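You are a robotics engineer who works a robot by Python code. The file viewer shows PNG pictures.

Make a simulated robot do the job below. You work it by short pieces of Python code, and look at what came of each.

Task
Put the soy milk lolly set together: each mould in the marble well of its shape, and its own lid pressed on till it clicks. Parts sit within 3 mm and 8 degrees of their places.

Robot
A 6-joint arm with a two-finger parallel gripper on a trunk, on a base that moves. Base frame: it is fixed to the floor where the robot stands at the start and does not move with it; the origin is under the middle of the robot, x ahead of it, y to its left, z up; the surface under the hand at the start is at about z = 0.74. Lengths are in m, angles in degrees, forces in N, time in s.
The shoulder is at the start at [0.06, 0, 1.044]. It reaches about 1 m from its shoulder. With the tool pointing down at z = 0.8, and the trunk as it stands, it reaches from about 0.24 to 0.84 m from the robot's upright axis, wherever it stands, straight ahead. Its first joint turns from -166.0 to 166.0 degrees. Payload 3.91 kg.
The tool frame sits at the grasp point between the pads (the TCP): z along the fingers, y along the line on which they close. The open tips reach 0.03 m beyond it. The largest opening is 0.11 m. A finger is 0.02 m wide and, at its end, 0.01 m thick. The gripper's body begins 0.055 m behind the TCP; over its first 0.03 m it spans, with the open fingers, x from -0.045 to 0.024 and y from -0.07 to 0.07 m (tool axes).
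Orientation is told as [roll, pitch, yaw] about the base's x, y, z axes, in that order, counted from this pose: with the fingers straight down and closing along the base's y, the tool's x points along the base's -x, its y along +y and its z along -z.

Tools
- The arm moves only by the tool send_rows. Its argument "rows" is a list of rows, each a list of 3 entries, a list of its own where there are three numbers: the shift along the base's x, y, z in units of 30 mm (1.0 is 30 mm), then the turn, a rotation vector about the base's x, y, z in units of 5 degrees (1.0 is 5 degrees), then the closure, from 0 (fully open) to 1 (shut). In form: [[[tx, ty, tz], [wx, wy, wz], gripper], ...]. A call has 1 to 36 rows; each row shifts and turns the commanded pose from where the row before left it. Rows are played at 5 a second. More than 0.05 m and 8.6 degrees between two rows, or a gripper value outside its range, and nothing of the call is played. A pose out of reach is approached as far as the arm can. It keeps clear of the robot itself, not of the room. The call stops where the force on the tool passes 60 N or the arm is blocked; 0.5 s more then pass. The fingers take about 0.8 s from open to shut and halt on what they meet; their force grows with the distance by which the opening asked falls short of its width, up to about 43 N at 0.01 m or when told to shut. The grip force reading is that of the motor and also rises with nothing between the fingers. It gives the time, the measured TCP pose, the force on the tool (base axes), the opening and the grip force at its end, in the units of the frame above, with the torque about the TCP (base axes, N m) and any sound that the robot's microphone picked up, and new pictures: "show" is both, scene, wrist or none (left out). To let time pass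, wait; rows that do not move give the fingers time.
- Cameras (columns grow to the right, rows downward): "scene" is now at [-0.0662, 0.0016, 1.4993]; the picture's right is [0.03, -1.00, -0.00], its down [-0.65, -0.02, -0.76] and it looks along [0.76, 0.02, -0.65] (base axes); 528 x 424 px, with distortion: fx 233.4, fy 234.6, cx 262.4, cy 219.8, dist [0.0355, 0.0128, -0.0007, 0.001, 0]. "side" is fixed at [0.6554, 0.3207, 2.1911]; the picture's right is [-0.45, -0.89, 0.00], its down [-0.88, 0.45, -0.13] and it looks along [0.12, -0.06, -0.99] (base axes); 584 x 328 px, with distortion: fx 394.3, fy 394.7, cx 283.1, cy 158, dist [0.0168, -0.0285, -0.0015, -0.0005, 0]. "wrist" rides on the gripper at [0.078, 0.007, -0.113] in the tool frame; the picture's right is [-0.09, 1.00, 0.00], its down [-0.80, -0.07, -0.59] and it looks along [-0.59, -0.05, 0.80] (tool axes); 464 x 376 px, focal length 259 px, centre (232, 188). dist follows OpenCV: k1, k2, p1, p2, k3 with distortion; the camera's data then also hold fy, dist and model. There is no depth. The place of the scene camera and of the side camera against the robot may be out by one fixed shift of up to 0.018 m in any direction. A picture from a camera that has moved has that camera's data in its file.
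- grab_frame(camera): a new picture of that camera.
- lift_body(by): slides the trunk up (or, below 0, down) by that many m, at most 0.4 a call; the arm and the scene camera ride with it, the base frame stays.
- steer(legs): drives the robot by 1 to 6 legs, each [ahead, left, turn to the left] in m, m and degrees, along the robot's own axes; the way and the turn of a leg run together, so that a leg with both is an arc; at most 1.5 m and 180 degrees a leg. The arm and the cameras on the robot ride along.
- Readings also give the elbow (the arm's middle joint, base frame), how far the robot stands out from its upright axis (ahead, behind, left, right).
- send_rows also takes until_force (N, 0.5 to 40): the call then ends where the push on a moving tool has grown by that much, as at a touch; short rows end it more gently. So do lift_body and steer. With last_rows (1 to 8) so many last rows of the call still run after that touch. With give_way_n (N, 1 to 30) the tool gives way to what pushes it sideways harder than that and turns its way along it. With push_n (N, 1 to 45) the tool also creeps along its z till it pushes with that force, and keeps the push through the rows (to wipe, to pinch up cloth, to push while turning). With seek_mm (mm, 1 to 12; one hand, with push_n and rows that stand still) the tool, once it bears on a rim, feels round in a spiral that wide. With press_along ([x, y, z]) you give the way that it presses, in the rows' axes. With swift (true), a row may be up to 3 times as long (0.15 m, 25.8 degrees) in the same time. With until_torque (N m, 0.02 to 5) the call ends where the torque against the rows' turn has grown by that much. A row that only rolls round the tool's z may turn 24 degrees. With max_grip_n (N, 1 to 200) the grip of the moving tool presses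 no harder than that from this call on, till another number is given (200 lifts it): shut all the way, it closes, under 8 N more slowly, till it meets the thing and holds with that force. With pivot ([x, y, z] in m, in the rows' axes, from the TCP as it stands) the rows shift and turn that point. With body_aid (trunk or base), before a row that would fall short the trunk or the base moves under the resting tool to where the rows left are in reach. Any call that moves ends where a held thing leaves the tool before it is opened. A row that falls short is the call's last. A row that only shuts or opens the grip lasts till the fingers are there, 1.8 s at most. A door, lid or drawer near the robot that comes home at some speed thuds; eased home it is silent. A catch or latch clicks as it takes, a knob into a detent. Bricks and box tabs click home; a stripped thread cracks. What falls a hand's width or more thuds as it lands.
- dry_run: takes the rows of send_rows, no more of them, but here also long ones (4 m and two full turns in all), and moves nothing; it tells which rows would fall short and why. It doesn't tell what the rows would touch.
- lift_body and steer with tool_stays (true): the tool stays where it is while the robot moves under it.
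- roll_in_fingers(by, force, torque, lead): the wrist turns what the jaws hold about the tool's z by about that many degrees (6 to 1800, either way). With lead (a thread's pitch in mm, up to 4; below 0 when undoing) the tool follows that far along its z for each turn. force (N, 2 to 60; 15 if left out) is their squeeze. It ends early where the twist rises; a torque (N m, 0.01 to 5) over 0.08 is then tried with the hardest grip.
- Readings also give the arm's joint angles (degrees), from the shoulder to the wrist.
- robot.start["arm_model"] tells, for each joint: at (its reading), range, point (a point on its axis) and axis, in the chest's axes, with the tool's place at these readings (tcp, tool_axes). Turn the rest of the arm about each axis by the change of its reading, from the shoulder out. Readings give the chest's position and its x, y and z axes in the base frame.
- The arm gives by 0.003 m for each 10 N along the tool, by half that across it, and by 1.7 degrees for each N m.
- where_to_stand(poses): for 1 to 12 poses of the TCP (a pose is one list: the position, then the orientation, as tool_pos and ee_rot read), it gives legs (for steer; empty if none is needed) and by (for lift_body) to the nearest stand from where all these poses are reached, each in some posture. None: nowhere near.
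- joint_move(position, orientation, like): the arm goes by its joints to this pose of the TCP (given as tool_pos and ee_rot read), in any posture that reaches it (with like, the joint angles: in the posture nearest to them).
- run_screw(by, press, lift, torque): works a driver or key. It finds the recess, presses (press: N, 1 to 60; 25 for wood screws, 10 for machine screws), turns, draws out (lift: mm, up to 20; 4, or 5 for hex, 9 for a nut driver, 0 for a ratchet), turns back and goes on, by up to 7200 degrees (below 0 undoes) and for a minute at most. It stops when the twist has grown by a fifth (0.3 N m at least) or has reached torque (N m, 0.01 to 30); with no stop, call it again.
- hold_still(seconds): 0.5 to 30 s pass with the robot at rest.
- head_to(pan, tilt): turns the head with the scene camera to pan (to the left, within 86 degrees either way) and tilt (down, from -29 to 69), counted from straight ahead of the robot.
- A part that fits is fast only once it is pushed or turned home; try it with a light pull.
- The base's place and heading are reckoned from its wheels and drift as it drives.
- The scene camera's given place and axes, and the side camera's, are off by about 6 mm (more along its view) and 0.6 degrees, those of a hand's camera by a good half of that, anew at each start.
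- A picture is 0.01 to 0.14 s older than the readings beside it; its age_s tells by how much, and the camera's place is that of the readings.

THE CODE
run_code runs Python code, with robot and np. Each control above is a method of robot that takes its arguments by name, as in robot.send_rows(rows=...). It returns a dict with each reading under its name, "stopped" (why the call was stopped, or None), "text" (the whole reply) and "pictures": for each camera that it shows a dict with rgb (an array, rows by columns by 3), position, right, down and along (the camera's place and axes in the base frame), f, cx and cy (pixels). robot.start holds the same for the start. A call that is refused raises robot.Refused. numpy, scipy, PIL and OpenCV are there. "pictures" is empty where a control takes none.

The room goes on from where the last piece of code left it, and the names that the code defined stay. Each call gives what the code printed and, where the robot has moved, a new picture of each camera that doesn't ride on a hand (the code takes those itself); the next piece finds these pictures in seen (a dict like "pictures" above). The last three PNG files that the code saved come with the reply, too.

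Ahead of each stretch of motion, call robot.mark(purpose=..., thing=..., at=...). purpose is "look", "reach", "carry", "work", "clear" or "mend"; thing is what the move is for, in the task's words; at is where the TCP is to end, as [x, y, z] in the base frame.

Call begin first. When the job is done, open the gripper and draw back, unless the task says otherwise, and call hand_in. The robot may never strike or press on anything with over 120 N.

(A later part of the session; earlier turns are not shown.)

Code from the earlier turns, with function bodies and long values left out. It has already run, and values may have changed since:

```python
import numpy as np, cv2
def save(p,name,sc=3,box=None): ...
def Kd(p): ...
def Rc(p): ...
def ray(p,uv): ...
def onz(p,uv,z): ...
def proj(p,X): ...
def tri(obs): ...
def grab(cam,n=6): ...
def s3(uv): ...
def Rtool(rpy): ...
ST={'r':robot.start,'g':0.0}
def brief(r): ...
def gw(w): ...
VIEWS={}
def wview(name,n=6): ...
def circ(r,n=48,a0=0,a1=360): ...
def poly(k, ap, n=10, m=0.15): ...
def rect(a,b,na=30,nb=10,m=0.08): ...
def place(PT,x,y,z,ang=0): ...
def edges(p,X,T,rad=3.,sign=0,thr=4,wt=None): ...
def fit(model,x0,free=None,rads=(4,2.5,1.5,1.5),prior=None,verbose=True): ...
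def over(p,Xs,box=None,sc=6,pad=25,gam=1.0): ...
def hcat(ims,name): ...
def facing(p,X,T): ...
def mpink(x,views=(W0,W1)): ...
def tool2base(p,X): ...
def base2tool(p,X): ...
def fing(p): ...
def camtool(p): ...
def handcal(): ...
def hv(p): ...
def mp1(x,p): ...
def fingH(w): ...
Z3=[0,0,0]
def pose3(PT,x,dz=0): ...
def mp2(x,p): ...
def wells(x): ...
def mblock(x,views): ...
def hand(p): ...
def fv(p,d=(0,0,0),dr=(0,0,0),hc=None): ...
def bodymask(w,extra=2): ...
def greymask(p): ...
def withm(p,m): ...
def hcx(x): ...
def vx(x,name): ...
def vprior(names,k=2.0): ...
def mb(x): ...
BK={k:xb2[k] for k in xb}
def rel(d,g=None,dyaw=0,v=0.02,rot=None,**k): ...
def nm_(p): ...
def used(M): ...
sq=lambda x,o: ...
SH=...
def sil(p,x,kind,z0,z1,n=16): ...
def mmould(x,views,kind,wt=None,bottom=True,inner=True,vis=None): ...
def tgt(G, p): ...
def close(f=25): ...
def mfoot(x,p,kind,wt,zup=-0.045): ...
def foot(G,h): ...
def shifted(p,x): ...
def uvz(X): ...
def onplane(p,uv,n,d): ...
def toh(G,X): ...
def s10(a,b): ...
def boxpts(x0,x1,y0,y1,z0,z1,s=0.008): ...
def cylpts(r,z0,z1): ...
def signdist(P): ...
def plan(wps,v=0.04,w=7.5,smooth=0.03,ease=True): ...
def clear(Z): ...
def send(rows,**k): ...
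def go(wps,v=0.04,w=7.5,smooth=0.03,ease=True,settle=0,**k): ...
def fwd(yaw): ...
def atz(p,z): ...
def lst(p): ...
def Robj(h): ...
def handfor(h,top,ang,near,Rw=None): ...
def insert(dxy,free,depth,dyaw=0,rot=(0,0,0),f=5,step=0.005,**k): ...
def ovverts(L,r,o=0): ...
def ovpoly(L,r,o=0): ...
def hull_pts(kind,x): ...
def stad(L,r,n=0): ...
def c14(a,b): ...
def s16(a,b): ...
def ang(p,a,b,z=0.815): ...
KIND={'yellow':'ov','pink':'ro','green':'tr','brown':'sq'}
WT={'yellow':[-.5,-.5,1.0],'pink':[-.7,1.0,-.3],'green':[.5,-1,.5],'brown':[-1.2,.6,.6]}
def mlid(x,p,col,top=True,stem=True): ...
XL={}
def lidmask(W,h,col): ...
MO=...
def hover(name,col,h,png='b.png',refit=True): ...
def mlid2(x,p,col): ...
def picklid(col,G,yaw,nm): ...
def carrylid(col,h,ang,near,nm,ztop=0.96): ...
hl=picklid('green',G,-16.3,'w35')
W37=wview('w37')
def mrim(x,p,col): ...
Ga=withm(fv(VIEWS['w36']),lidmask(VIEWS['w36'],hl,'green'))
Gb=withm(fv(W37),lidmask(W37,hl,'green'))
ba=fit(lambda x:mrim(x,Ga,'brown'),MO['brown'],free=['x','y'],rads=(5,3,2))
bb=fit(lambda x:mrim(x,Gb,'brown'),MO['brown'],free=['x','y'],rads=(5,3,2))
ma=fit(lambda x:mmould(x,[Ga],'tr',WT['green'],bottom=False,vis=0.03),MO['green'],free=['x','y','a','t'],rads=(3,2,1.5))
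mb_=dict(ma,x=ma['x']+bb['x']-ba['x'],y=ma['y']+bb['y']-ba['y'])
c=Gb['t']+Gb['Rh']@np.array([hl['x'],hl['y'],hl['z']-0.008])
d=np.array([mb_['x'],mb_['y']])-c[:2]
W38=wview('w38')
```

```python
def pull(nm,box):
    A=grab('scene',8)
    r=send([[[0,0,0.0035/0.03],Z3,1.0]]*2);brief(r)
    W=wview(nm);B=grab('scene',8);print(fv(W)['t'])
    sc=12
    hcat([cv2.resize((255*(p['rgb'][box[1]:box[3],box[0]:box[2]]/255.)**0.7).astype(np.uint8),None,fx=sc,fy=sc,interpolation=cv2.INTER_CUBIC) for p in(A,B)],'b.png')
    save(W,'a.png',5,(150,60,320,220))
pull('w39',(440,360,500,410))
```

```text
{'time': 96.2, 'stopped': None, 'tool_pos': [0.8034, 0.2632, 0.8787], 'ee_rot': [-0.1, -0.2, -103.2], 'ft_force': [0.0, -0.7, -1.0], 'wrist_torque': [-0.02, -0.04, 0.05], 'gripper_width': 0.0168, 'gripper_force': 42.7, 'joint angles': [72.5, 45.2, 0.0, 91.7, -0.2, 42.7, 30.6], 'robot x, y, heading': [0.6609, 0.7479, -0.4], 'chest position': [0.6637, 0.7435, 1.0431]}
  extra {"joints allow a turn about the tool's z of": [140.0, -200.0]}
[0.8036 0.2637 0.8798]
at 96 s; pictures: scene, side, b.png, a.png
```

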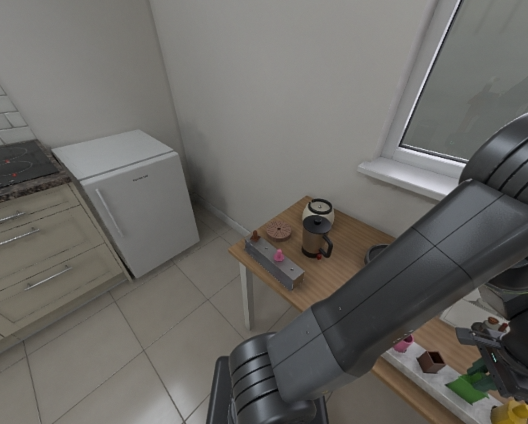

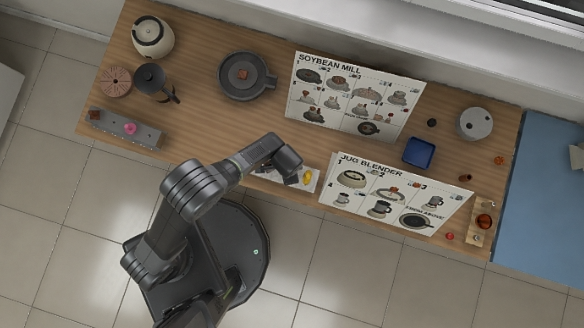

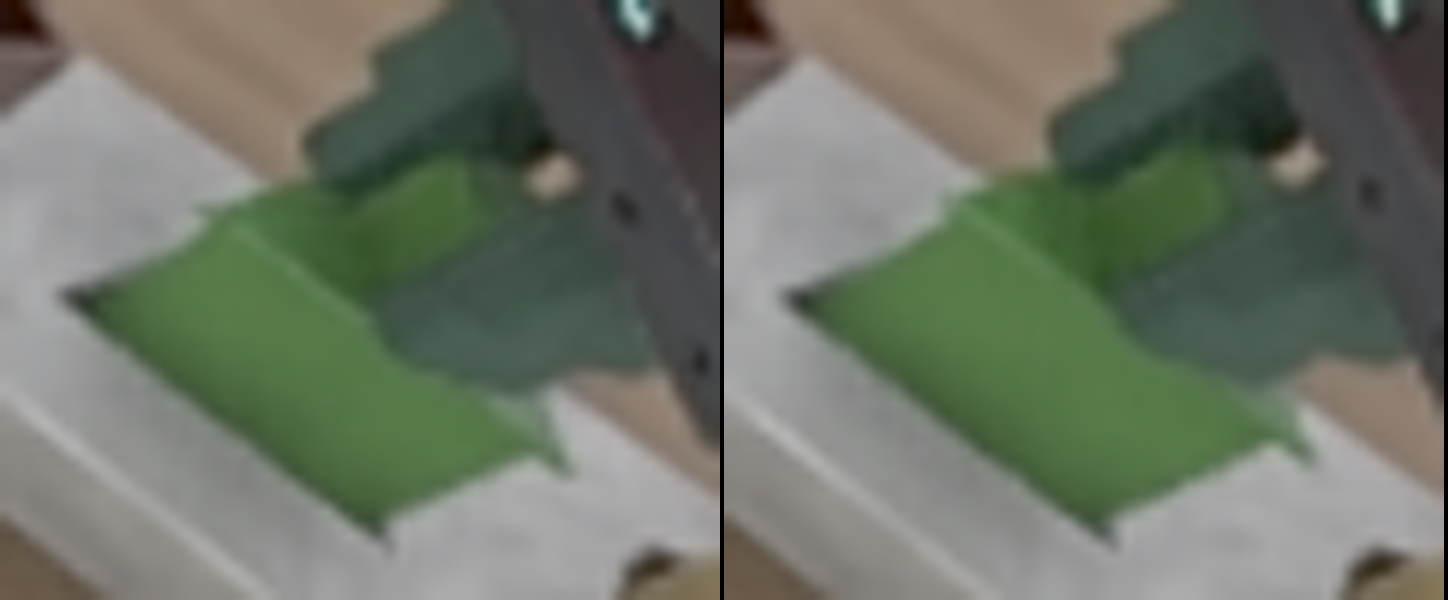

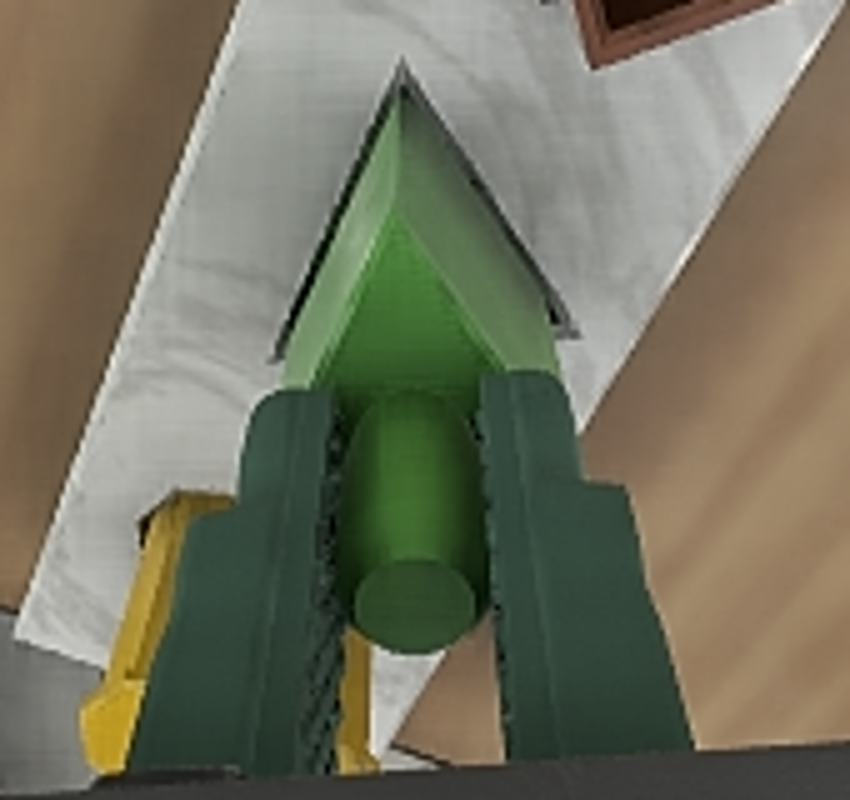

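```python
def setback(col):
    r=send([[[0,0,-0.0035/0.03],Z3,1.0]]*2);brief(r)
    robot.mark(purpose='clear',thing=col+' lid',at=lst(atz(ST['cp'],0.925)))
    r=send([[Z3,Z3,gw(0.036)]]);brief(r)
def reachlid(col,yl,nm):
    L=XL[col];pl=np.array([L['x']-0.001,L['y']-0.0008,0.8092])
    robot.mark(purpose='reach',thing=col+' lid',at=lst(atz(pl,0.845)))
    r=go([(atz(ST['cp'],0.93),ST['cr'][2],gw(0.036)),(atz(pl,0.91),yl,gw(0.036),-0.25),(atz(pl,0.888),yl,gw(0.036),-0.25)],v=0.045,smooth=0.02,settle=1)
    W=wview(nm);G=nm_(fv(W))
    XL[col]=fit(lambda x:mlid(x,G,col),L,free=['x','y','s','hh','rt']+(['a'] if col!='pink' else []),rads=(4,3,2,1.5));print(G['t'])
    hcat([over(G,used(mlid(XL[col],G,col)),sc=8,pad=20,gam=0.7)],'b.png');return G
setback('green')
G=reachlid('brown',-26.5,'w40')
```

```text
{'time': 96.9, 'stopped': None, 'tool_pos': [0.8039, 0.2643, 0.8734], 'ee_rot': [-0.1, -0.2, -103.2], 'ft_force': [0.5, -0.7, 0.0], 'wrist_torque': [-0.03, -0.04, 0.04], 'gripper_width': 0.0168, 'gripper_force': 42.7, 'joint angles': [72.5, 46.0, 0.0, 91.8, -0.3, 41.9, 30.7], 'robot x, y, heading': [0.6609, 0.7479, -0.4], 'chest position': [0.6637, 0.7435, 1.0431]}
  extra {"joints allow a turn about the tool's z of": [140.0, -200.0]}
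{'time': 97.7, 'stopped': None, 'tool_pos': [0.8039, 0.2644, 0.8723], 'ee_rot': [-0.1, -0.2, -103.2], 'ft_force': [-0.8, 0.7, 0.4], 'wrist_torque': [0.0, 0.03, 0.02], 'gripper_width': 0.036, 'gripper_force': 0.1, 'joint angles': [72.5, 46.0, 0.0, 91.8, -0.2, 41.8, 30.6], 'robot x, y, heading': [0.6609, 0.7479, -0.4], 'chest position': [0.6636, 0.7435, 1.0431]}
  extra {'mean force': [0.05, 0.1, 0.25], "joints allow a turn about the tool's z of": [140.0, -200.0]}
clearance [0.085 0.183] rows 19
{'time': 102.7, 'stopped': None, 'tool_pos': [1.2968, 0.7946, 0.8878], 'ee_rot': [0.0, -0.1, -26.6], 'ft_force': [-0.6, 0.1, 0.1], 'wrist_torque': [0.02, 0.0, 0.02], 'gripper_width': 0.036, 'gripper_force': 0.1, 'joint angles': [-11.8, 52.0, 0.0, 74.4, 0.0, 53.4, 38.1], 'robot x, y, heading': [0.6609, 0.7479, -0.4], 'chest position': [0.6655, 0.7446, 1.0446]}
  extra {"joints allow a turn about the tool's z of": [130.0, -210.0]}
  cmd [1.2952 0.7927 0.888 ] [  0.    -0.25 -26.5 ] err [ 0.0016  0.0019 -0.0002]
rms 0.23 n 59 x=1.2975(0.0001) y=0.7926(0.0000) s=0.0172(0.0000) hh=0.0364(0.0002) rt=0.0065(0.0000) a=-26.9496(0.2012)
[1.2968 0.7942 0.8888]
at 103 s; pictures: scene, side, b.png
```

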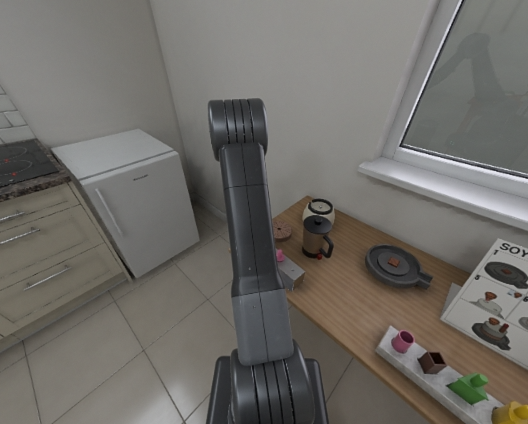

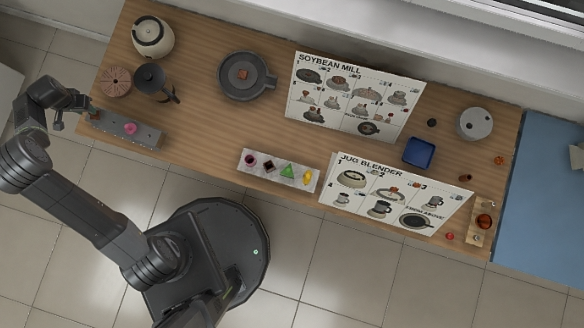

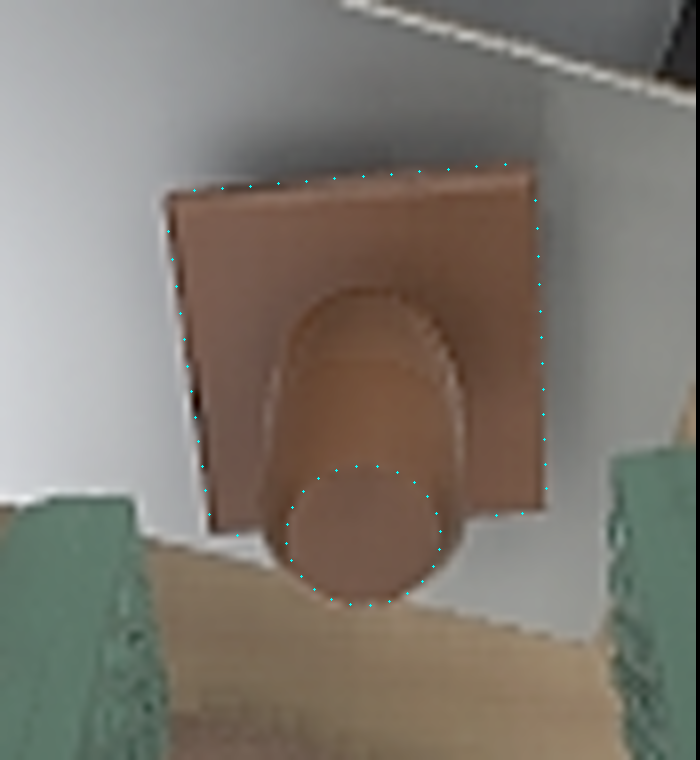

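```python
MO['brown'].update(x=0.8517,y=0.3118)
hl=picklid('brown',G,-26.9,'w41')
carrylid('brown',hl,BK['ab']+45-180,-88,'w42',ztop=0.965)
d,da,m,h2=hover('w42','brown',hl)
save(VIEWS['w42'],'c.png',2)
```

```text
clearance [0.773 0.615] rows 4
{'time': 103.9, 'stopped': None, 'tool_pos': [1.2975, 0.7908, 0.8453], 'ee_rot': [-0.1, 0.0, -27.0], 'ft_force': [-0.1, -0.1, -0.6], 'wrist_torque': [0.03, 0.01, 0.0], 'gripper_width': 0.0296, 'gripper_force': 0.1, 'joint angles': [-11.5, 56.2, 0.0, 74.5, 0.0, 49.2, 38.3], 'robot x, y, heading': [0.6609, 0.7479, -0.4], 'chest position': [0.6656, 0.7447, 1.0446]}
  extra {"joints allow a turn about the tool's z of": [130.0, -210.0]}
  cmd [1.2959 0.7911 0.8447] [ -0.    -0.25 -26.9 ] err [ 0.0016 -0.0003  0.0006]
{'time': 104.6, 'stopped': None, 'tool_pos': [1.2973, 0.7912, 0.8454], 'ee_rot': [-0.2, 0.1, -27.0], 'ft_force': [-0.1, -0.4, 0.1], 'wrist_torque': [0.0, -0.01, -0.01], 'gripper_width': 0.0167, 'gripper_force': 43.2, 'joint angles': [-11.6, 56.2, 0.0, 74.5, 0.0, 49.3, 38.4], 'robot x, y, heading': [0.6609, 0.7479, -0.4], 'chest position': [0.6656, 0.7447, 1.0446]}
  extra {'mean force': [-0.24, 0.27, 0.11], "joints allow a turn about the tool's z of": [130.0, -210.0]}
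rms 0.24 n 34 x=-0.0004(0.0001) y=0.0005(0.0001) z=-0.0369(0.0002) a=0.3211(0.2687)
z by height -0.03709591672871315
[0.8512 0.3114 0.9399] [  0.       0.     -88.8882]
clear [0.143 0.222] 26
{'time': 110.9, 'stopped': None, 'tool_pos': [0.8521, 0.3118, 0.9405], 'ee_rot': [0.0, -0.1, -89.1], 'ft_force': [0.6, 0.7, -0.3], 'wrist_torque': [0.0, 0.0, -0.01], 'gripper_width': 0.0167, 'gripper_force': 42.9, 'joint angles': [64.8, 35.4, 0.0, 96.4, -0.1, 47.9, 24.0], 'robot x, y, heading': [0.6609, 0.7479, -0.4], 'chest position': [0.6657, 0.7424, 1.044]}
  extra {'mean force': [-0.22, -0.03, -0.13], "joints allow a turn about the tool's z of": [150.0, -190.0]}
rms 0.36 n 29 x=-0.0004(0.0001) y=0.0004(0.0002) rx=0.0246(0.3693) ry=0.0381(0.2206) a=0.2416(0.6649)
rms 0.18 n 62 x=0.8527(0.0000) y=0.3126(0.0000) a=90.9339(0.2310)
offset [ 0.     -0.0003] dyaw -0.34 lid axis [0.05 0.13] t [0.8523 0.3126 0.9406] cmd [0.8512 0.3114 0.9399]
at 111 s; pictures: scene, side, a.png, b.png, c.png
```

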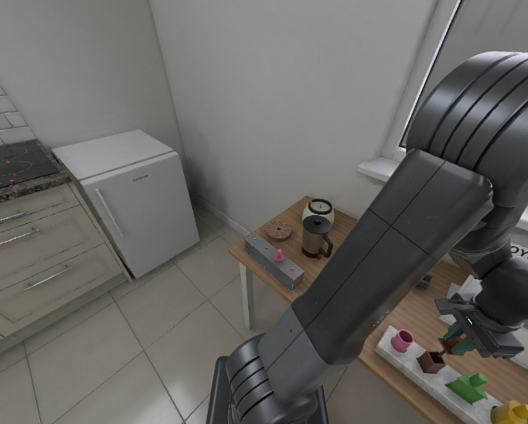

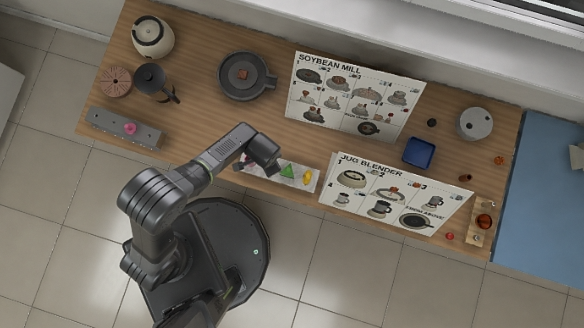

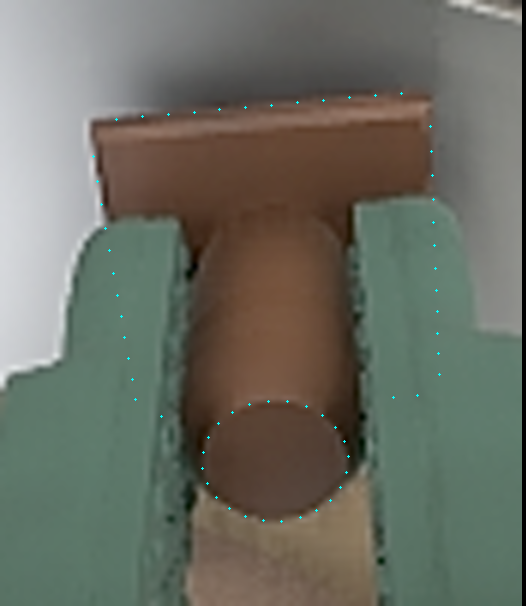

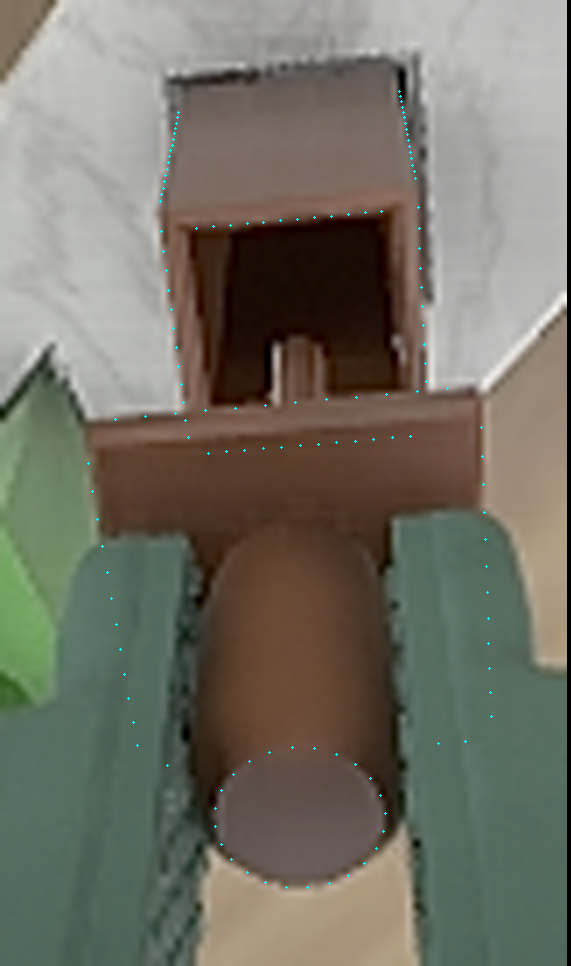

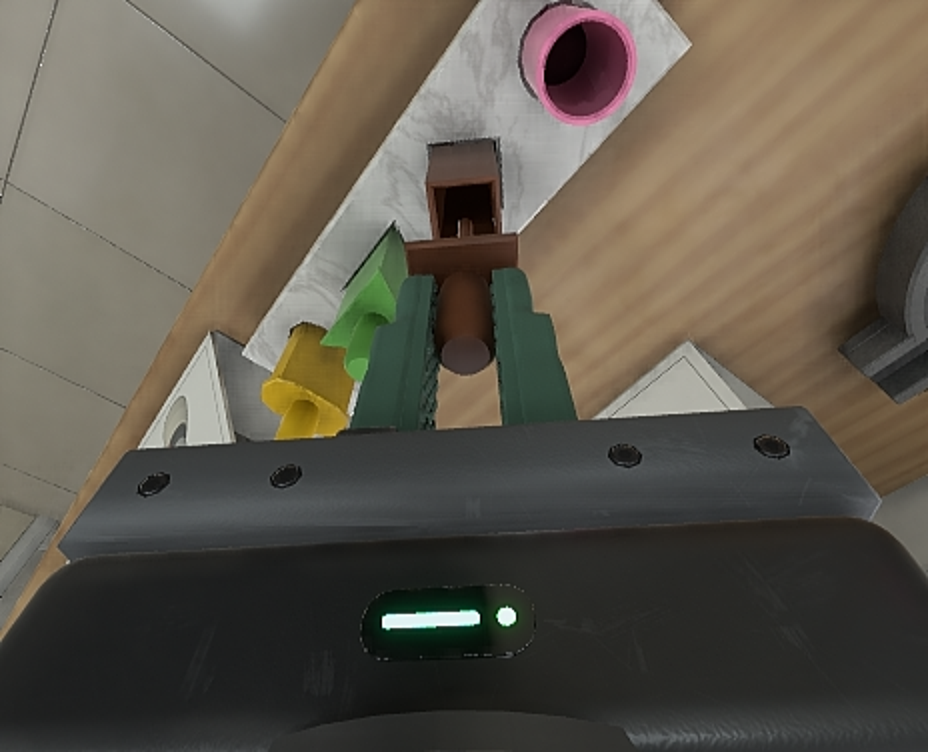

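```python
MO['brown']=m
r=go([(atz(ST['cp']+np.r_[d,0],0.890),ST['cr'][2]+da*0.7,1.0,-0.2)],v=0.015,settle=1)
W43=wview('w43');d,da,m,h2=hover('w43','brown',hl,'c.png')
assert np.linalg.norm(d)<0.002
robot.mark(purpose='work',thing='brown lid',at=lst(atz(ST['cp'],0.873)))
r=insert(d*0.8,0.003,0.025,f=16,step=0.003)
W44=wview('w44');print(fv(W44)['t'],'plate top',fv(W44)['t'][2]+hl['z'])
if r.get('heard')=='snap': pull('w45',(408,335,468,385))
```

```text
clearance [0.129 0.197] rows 5
{'time': 112.4, 'stopped': None, 'tool_pos': [0.8521, 0.3106, 0.8915], 'ee_rot': [0.0, -0.1, -89.1], 'ft_force': [-0.7, -0.1, -0.4], 'wrist_torque': [0.01, 0.02, 0.01], 'gripper_width': 0.0167, 'gripper_force': 43.1, 'joint angles': [64.8, 41.1, 0.0, 97.8, -0.1, 40.8, 24.0], 'robot x, y, heading': [0.6609, 0.7479, -0.4], 'chest position': [0.6657, 0.7423, 1.044]}
  extra {"joints allow a turn about the tool's z of": [150.0, -190.0]}
  cmd [0.8513 0.3111 0.89  ] [  0.      -0.2    -89.1288] err [ 0.0008 -0.0005  0.0015]
rms 0.29 n 33 x=-0.0007(0.0001) y=0.0009(0.0001) rx=0.7916(0.2652) ry=0.4709(0.1735) a=1.9640(0.5409)
rms 0.16 n 40 x=0.8522(0.0001) y=0.3123(0.0000) a=91.1181(0.3757)
offset [-0.0004  0.0009] dyaw -0.13 lid axis [0.01 0.17] t [0.8522 0.3111 0.8914] cmd [0.8513 0.3111 0.89  ]
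{'time': 114.8, 'stopped': "stopped in row 10: the force on the tool changed by as much as was asked; the commanded pose now lies on the row's line, as far along as the tool got", 'tool_pos': [0.8521, 0.3122, 0.8732], 'ee_rot': [0.0, -0.1, -89.1], 'ft_force': [-0.5, -0.6, 2.4], 'wrist_torque': [0.04, 0.04, -0.01], 'gripper_width': 0.0167, 'gripper_force': 43.0, 'joint angles': [64.8, 43.1, 0.0, 98.2, -0.1, 38.4, 24.0], 'robot x, y, heading': [0.6609, 0.7479, -0.4], 'chest position': [0.6657, 0.7424, 1.0439]}
  extra {"joints allow a turn about the tool's z of": [150.0, -190.0], 'heard': 'snap', 'stopped in row 10': "the force on the tool changed by as much as was asked; the commanded pose now lies on the row's line, as far along as the tool got"}
  err [0.0012 0.0004 0.    ]
[0.8518 0.3129 0.8738] plate top 0.8369250795681906
{'time': 115.5, 'stopped': None, 'tool_pos': [0.8515, 0.3123, 0.8808], 'ee_rot': [0.0, -0.1, -89.1], 'ft_force': [0.1, -0.1, -0.9], 'wrist_torque': [0.02, -0.03, 0.01], 'gripper_width': 0.0167, 'gripper_force': 42.8, 'joint angles': [64.8, 42.2, 0.0, 98.3, -0.1, 39.2, 24.1], 'robot x, y, heading': [0.6609, 0.7479, -0.4], 'chest position': [0.6657, 0.7423, 1.044]}
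  extra {"joints allow a turn about the tool's z of": [150.0, -190.0]}
[0.851  0.3124 0.8811]
at 116 s; pictures: scene, side, c.png, b.png, a.png
```

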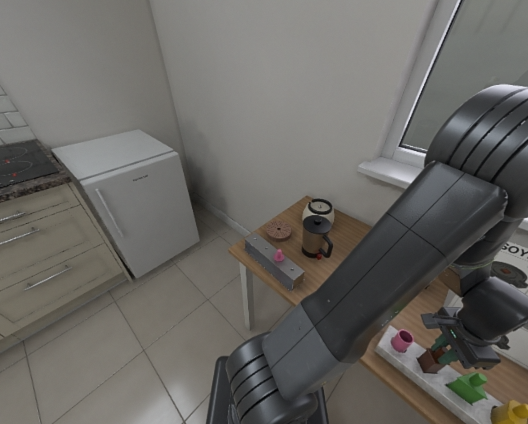

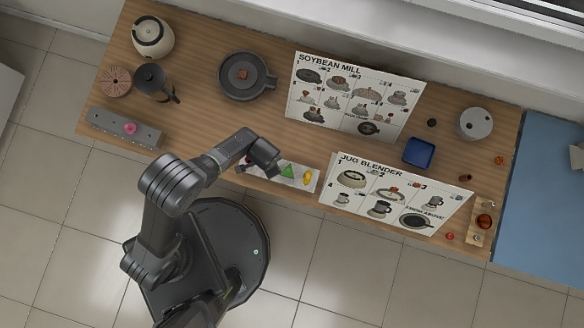

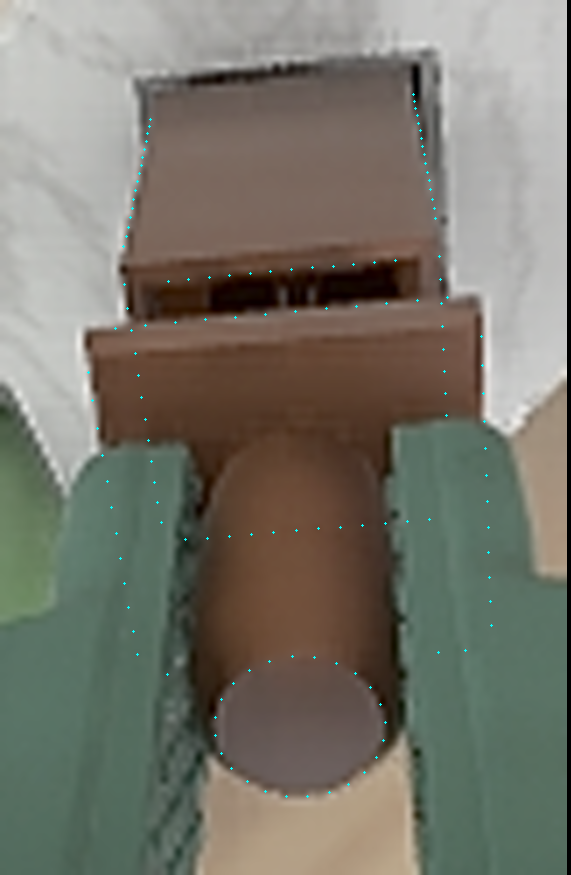

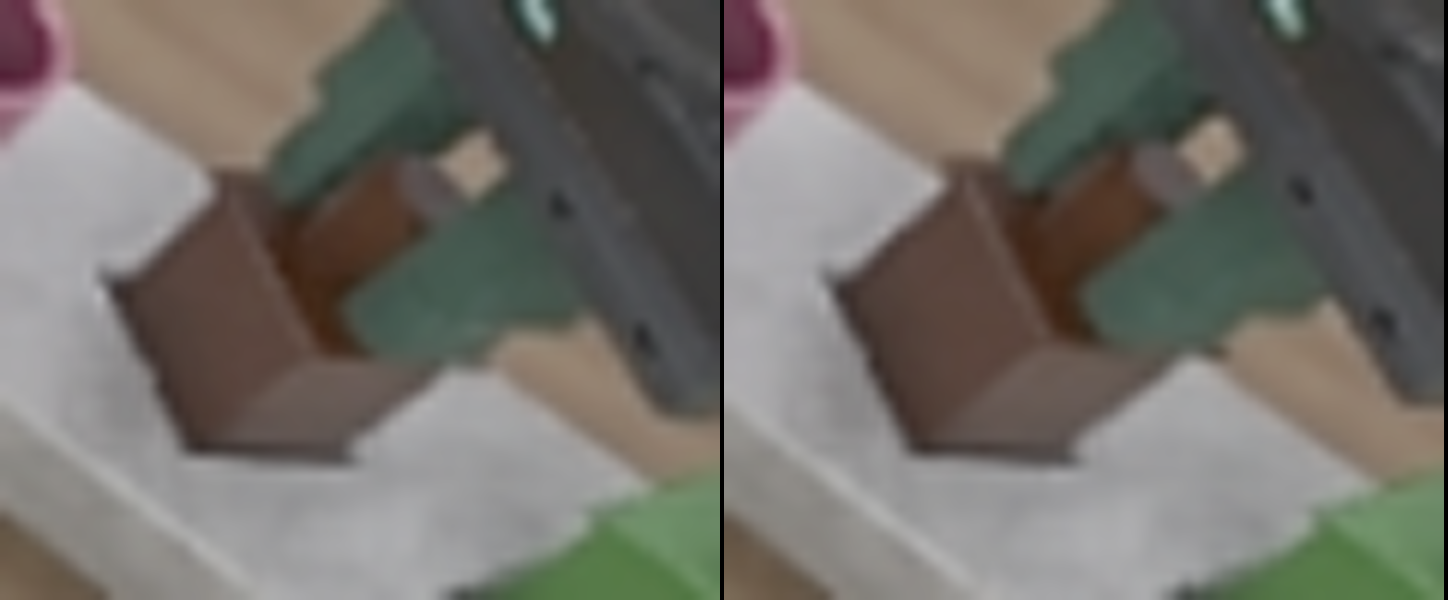

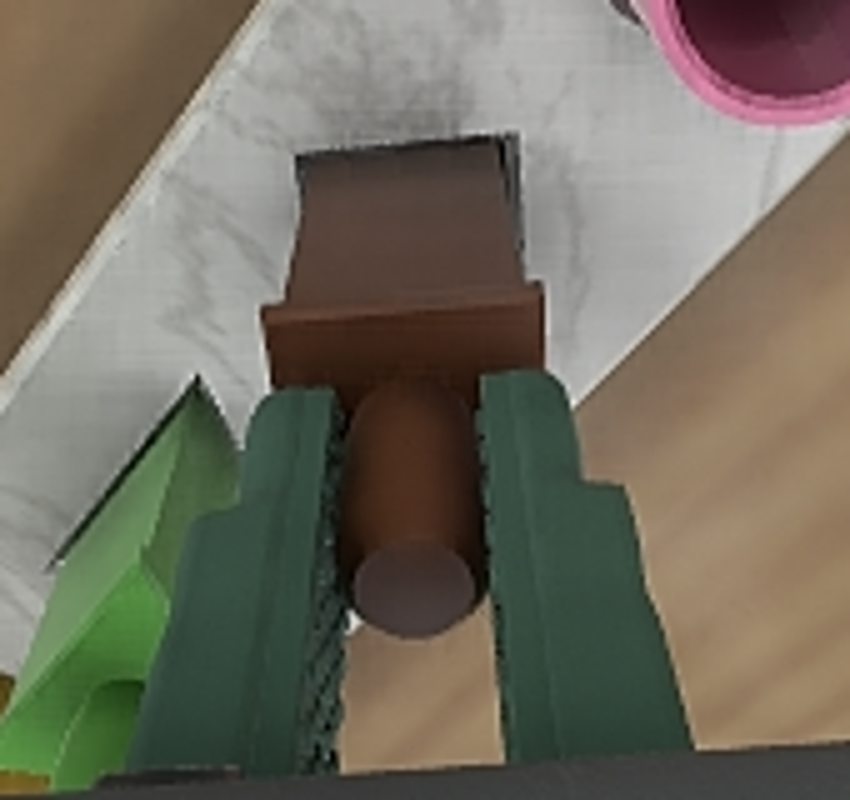

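```python
setback('brown')
G=reachlid('pink',-25,'w46')
L=XL['pink'];L['a']=0
assert np.hypot(L['x']-G['t'][0],L['y']-G['t'][1])<0.004 and abs(L['s']-0.0201)<0.0005
hl=picklid('pink',G,-25,'w47');hl['a']=0
carrylid('pink',hl,-75,-75,'w48',ztop=0.96)
d,da,m,h2=hover('w48','pink',hl)
save(VIEWS['w48'],'c.png',3)
```

```text
{'time': 116.2, 'stopped': None, 'tool_pos': [0.8508, 0.3125, 0.8735], 'ee_rot': [0.0, 0.0, -89.1], 'ft_force': [-0.5, 0.3, -0.1], 'wrist_torque': [0.0, 0.01, 0.02], 'gripper_width': 0.0167, 'gripper_force': 42.6, 'joint angles': [64.7, 43.1, 0.0, 98.3, -0.1, 38.4, 24.1], 'robot x, y, heading': [0.6609, 0.7479, -0.4], 'chest position': [0.6658, 0.7422, 1.0441]}
  extra {"joints allow a turn about the tool's z of": [150.0, -190.0]}
{'time': 116.7, 'stopped': None, 'tool_pos': [0.852, 0.3136, 0.8739], 'ee_rot': [0.0, 0.0, -89.1], 'ft_force': [0.6, 1.3, 0.5], 'wrist_torque': [0.02, 0.0, -0.02], 'gripper_width': 0.0356, 'gripper_force': 0.1, 'joint angles': [64.7, 43.2, 0.0, 98.3, -0.1, 38.4, 24.1], 'robot x, y, heading': [0.6609, 0.7479, -0.4], 'chest position': [0.6658, 0.7422, 1.044]}
  extra {'mean force': [0.35, 0.07, 0.32], "joints allow a turn about the tool's z of": [150.0, -190.0]}
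clearance [0.126 0.189] rows 15
{'time': 120.8, 'stopped': None, 'tool_pos': [1.1918, 0.7028, 0.8889], 'ee_rot': [0.1, -0.1, -25.3], 'ft_force': [-0.2, 0.5, -0.5], 'wrist_torque': [0.02, -0.01, 0.01], 'gripper_width': 0.0356, 'gripper_force': 0.0, 'joint angles': [-3.1, 42.9, 0.0, 94.3, 0.1, 42.5, 28.0], 'robot x, y, heading': [0.6609, 0.7479, -0.4], 'chest position': [0.665, 0.7452, 1.0441]}
  extra {"joints allow a turn about the tool's z of": [140.0, -200.0]}
  cmd [1.1937 0.6979 0.888 ] [ -0.    -0.25 -25.  ] err [-0.0019  0.0049  0.0009]
rms 0.32 n 60 x=1.1946(0.0001) y=0.6977(0.0001) s=0.0202(0.0000) hh=0.0372(0.0002) rt=0.0066(0.0001)
[1.1926 0.7021 0.8895]
Traceback (most recent call last):
  File "code55", line 5, in <module>
    assert np.hypot(L['x']-G['t'][0],L['y']-G['t'][1])<0.004 and abs(L['s']-0.0201)<0.0005
           ^^^^^^^^^^^^^^^^^^^^^^^^^^^^^^^^^^^^^^^^^^^^^^^^^^^^^^^^^^^^^^^^^^^^^^^^^^^^^^^
AssertionError
at 121 s; pictures: scene, side, b.png
```

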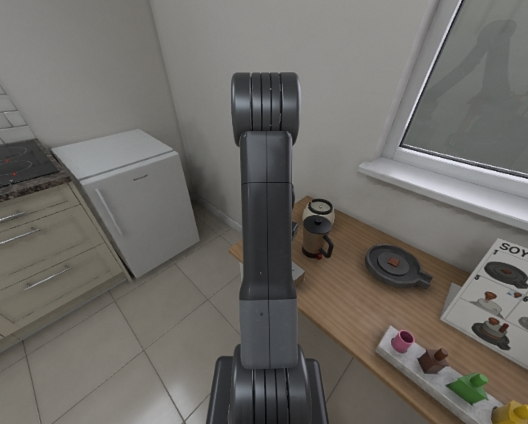

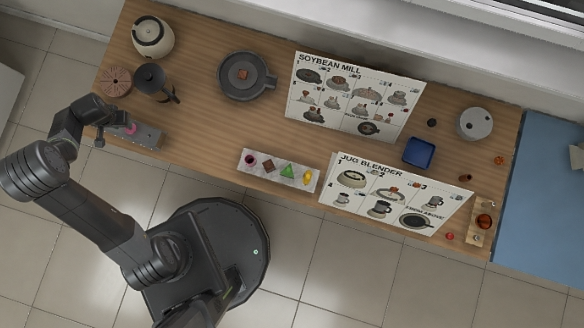

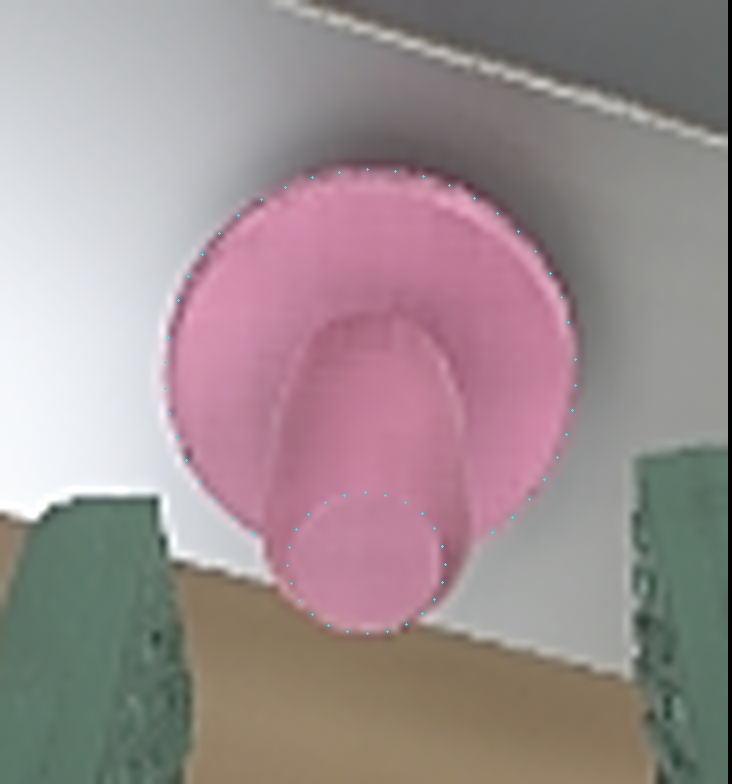

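```python
tp=np.array([L['x'],L['y'],0.8460])
r=go([(tp-0.5*(G['t']-ST['cp']),-25,gw(0.032),-0.25)],v=0.02)
W=wview('w47a');G=nm_(fv(W))
L2=fit(lambda x:mlid(x,G,'pink'),L,free=['x','y','z'],rads=(5,3,2,1.5))
d=np.array([L2['x'],L2['y'],L2['z']])-G['t'];print(d,toh(G,np.array([L2['x'],L2['y'],L2['z']])))
hcat([over(G,used(mlid(L2,G,'pink')),sc=6,pad=20,gam=0.7)],'b.png')
```

```text
clearance [0.635 0.49 ] rows 4
{'time': 122.2, 'stopped': None, 'tool_pos': [1.1944, 0.6966, 0.8464], 'ee_rot': [0.1, -0.1, -25.3], 'ft_force': [0.3, 0.0, -0.4], 'wrist_torque': [0.01, 0.01, -0.03], 'gripper_width': 0.0327, 'gripper_force': 0.1, 'joint angles': [-2.5, 48.1, 0.0, 94.4, 0.1, 37.3, 27.4], 'robot x, y, heading': [0.6609, 0.7479, -0.4], 'chest position': [0.6651, 0.7452, 1.0441]}
  extra {"joints allow a turn about the tool's z of": [140.0, -200.0]}
  cmd [1.1951 0.6956 0.8453] [  0.    -0.25 -25.  ] err [-0.0007  0.001   0.0011]
rms 0.31 n 46 x=1.1948(0.0001) y=0.6961(0.0001) z=0.8071(0.0003)
[ 0.0008  0.     -0.0395] [ 0.0006  0.0003 -0.0395]
at 122 s; pictures: scene, side, b.png
```

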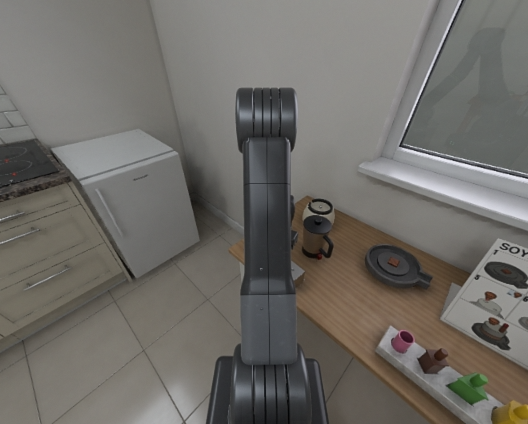

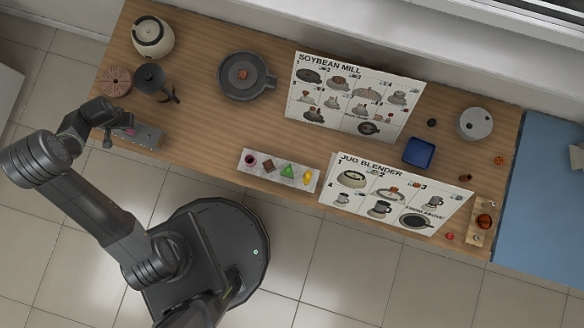

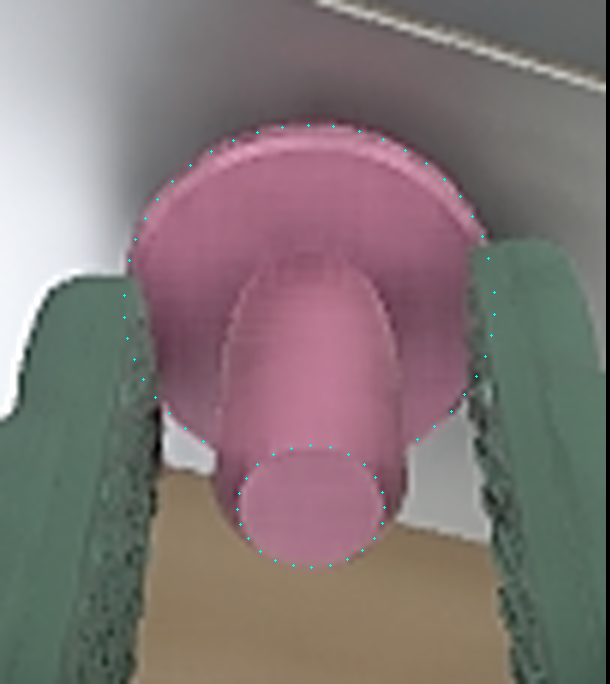

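```python
r=close(40);assert 0.014<r['gripper_width']<0.019
W=wview('w47');q=nm_(hv(W));z=0.8090-fv(W)['t'][2]
hf=fit(lambda x:mlid(x,q,'pink'),dict(L,x=0,y=0.0005,z=z,a=0,rx=0,ry=0,hh=0.0365,s=0.0201,rt=0.0065),free=['x','y','z'],rads=(4,3,2,1.5));print(z)
hl=fit(lambda x:mlid(x,q,'pink'),dict(hf,z=(z+hf['z'])/2),free=['x','y'],rads=(2,1.5))
carrylid('pink',hl,-75,-75,'w48',ztop=0.96)
d,da,m,h2=hover('w48','pink',hl)
save(VIEWS['w48'],'c.png',3)
```

```text
{'time': 123.0, 'stopped': None, 'tool_pos': [1.1943, 0.6965, 0.8467], 'ee_rot': [0.1, 0.0, -25.3], 'ft_force': [-1.2, 0.3, -0.1], 'wrist_torque': [-0.02, 0.02, 0.01], 'gripper_width': 0.0167, 'gripper_force': 43.3, 'joint angles': [-2.5, 48.1, 0.0, 94.3, 0.1, 37.4, 27.4], 'robot x, y, heading': [0.6609, 0.7479, -0.4], 'chest position': [0.6651, 0.7452, 1.0441]}
  extra {'mean force': [0.07, -0.08, 0.08], "joints allow a turn about the tool's z of": [140.0, -200.0]}
rms 0.35 n 35 x=-0.0001(0.0002) y=0.0006(0.0001) z=-0.0378(0.0003)
-0.037896244102085475
rms 0.35 n 35 x=-0.0001(0.0001) y=0.0006(0.0001)
[0.9001 0.363  0.9408] [  0.   0. -75.]
clear [0.194 0.25 ] 19
{'time': 127.9, 'stopped': None, 'tool_pos': [0.8991, 0.362, 0.9419], 'ee_rot': [0.2, -0.2, -74.9], 'ft_force': [-0.2, 0.6, -0.2], 'wrist_torque': [0.0, 0.02, 0.0], 'gripper_width': 0.0167, 'gripper_force': 43.4, 'joint angles': [56.1, 32.6, 0.0, 101.4, 0.2, 45.7, 18.3], 'robot x, y, heading': [0.6609, 0.7479, -0.4], 'chest position': [0.6647, 0.7437, 1.0441]}
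  extra {'mean force': [0.0, -0.15, -0.32], "joints allow a turn about the tool's z of": [150.0, -190.0]}
rms 0.41 n 34 x=-0.0001(0.0001) y=0.0004(0.0001) rx=-0.0165(0.2508) ry=0.0275(0.2220)
rms 0.28 n 58 x=0.9007(0.0000) y=0.3623(0.0001)
offset [0.0004 0.0006] dyaw 0.0 lid axis [-0.27  0.09] t [0.8996 0.3617 0.9424] cmd [0.9001 0.363  0.9408]
at 128 s; pictures: scene, side, b.png, c.png
```

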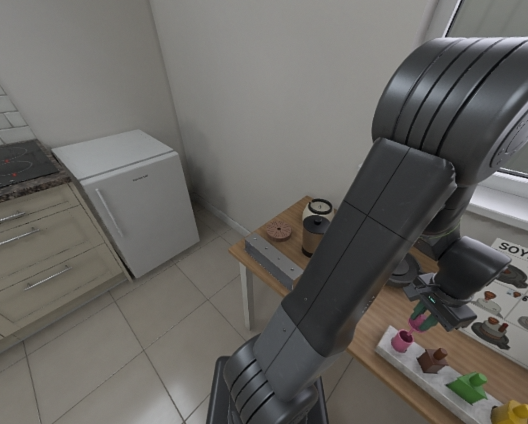

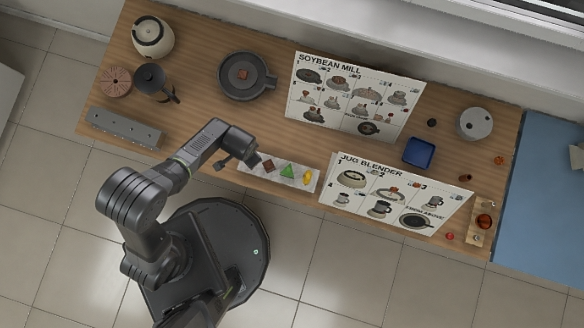

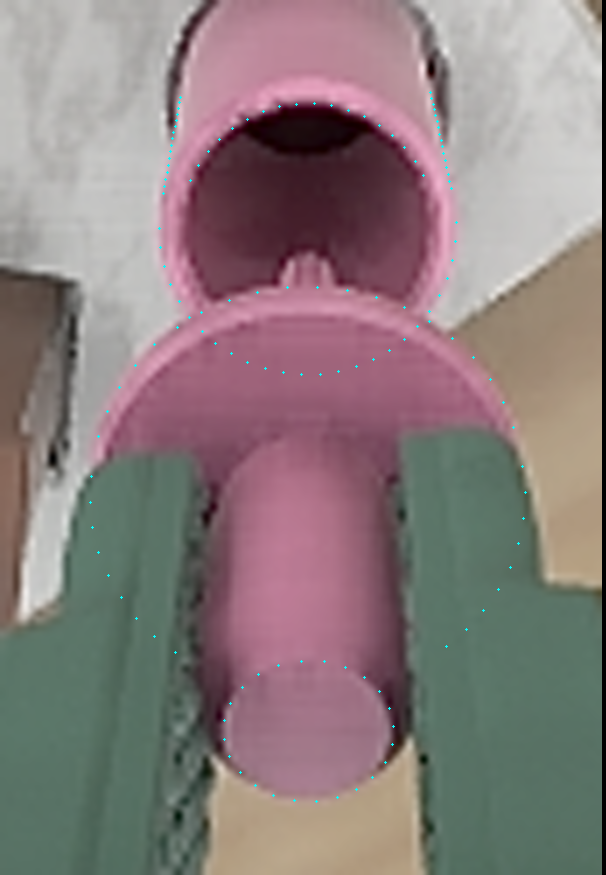

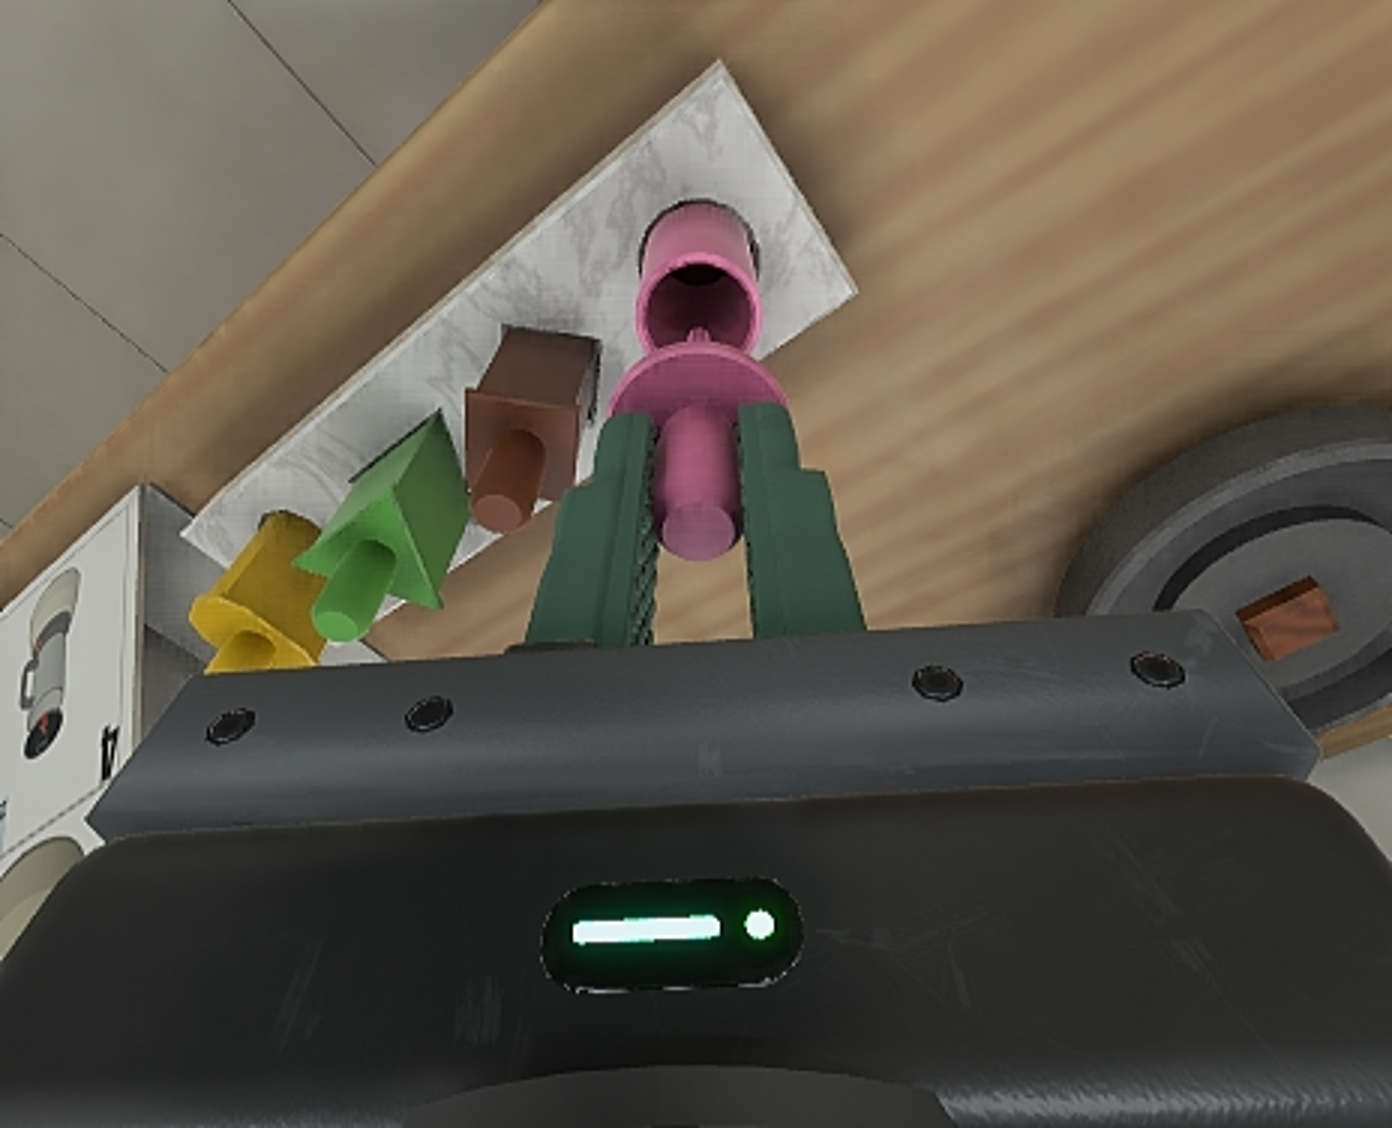

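```python
MO['pink']=m
r=go([(atz(ST['cp']+np.r_[d,0],0.891),ST['cr'][2],1.0,-0.2,-0.1)],v=0.015,settle=1)
W49=wview('w49');d,da,m,h2=hover('w49','pink',hl,'c.png')
assert np.linalg.norm(d)<0.002
robot.mark(purpose='work',thing='pink lid',at=lst(atz(ST['cp'],0.874)))
r=insert(d*0.8,0.003,0.025,f=16,step=0.003)
W50=wview('w50');print(fv(W50)['t'],'plate top',fv(W50)['t'][2]+hl['z'])
if r.get('heard')=='snap': pull('w51',(380,312,440,362))
```

```text
clearance [0.187 0.228] rows 5
{'time': 129.2, 'stopped': None, 'tool_pos': [0.9011, 0.3642, 0.8912], 'ee_rot': [0.2, 0.0, -75.4], 'ft_force': [0.1, 0.5, 0.5], 'wrist_torque': [-0.01, 0.03, -0.01], 'gripper_width': 0.0167, 'gripper_force': 43.2, 'joint angles': [55.8, 38.6, 0.0, 103.3, 0.2, 37.9, 19.0], 'robot x, y, heading': [0.6609, 0.7479, -0.4], 'chest position': [0.6648, 0.7434, 1.0441]}
  extra {"joints allow a turn about the tool's z of": [150.0, -190.0]}
  cmd [0.9005 0.3635 0.891 ] [ -0.1  -0.2 -75. ] err [0.0006 0.0007 0.0002]
rms 0.35 n 31 x=0.0001(0.0001) y=0.0004(0.0001) rx=0.0135(0.2752) ry=-0.2809(0.1945)
rms 0.17 n 21 x=0.9006(0.0000) y=0.3632(0.0001)
offset [-0.0008 -0.0013] dyaw -0.0 lid axis [-0.17 -0.02] t [0.9008 0.3644 0.8916] cmd [0.9005 0.3635 0.891 ]
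{'time': 131.6, 'stopped': "stopped in row 10: the force on the tool changed by as much as was asked; the commanded pose now lies on the row's line, as far along as the tool got", 'tool_pos': [0.9003, 0.3634, 0.8747], 'ee_rot': [0.2, 0.1, -75.4], 'ft_force': [-0.2, 1.1, 4.1], 'wrist_torque': [0.04, 0.0, 0.0], 'gripper_width': 0.0167, 'gripper_force': 43.1, 'joint angles': [56.0, 40.9, 0.0, 103.3, 0.2, 35.7, 18.8], 'robot x, y, heading': [0.6609, 0.7479, -0.4], 'chest position': [0.6646, 0.7438, 1.044]}
  extra {"joints allow a turn about the tool's z of": [150.0, -190.0], 'heard': 'snap', 'stopped in row 10': "the force on the tool changed by as much as was asked; the commanded pose now lies on the row's line, as far along as the tool got"}
  err [0.0004 0.001  0.    ]
[0.9002 0.3639 0.8752] plate top 0.8373561493882525
{'time': 132.4, 'stopped': None, 'tool_pos': [0.8988, 0.3613, 0.8809], 'ee_rot': [0.4, 0.2, -75.3], 'ft_force': [1.0, 0.7, -0.9], 'wrist_torque': [0.14, -0.05, 0.02], 'gripper_width': 0.0167, 'gripper_force': 42.8, 'joint angles': [56.2, 40.0, 0.0, 103.1, 0.6, 36.9, 18.3], 'robot x, y, heading': [0.6609, 0.7479, -0.4], 'chest position': [0.6648, 0.7436, 1.0441]}
  extra {"joints allow a turn about the tool's z of": [150.0, -190.0]}
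[0.8989 0.3621 0.8812]
at 132 s; pictures: scene, side, c.png, b.png, a.png
```

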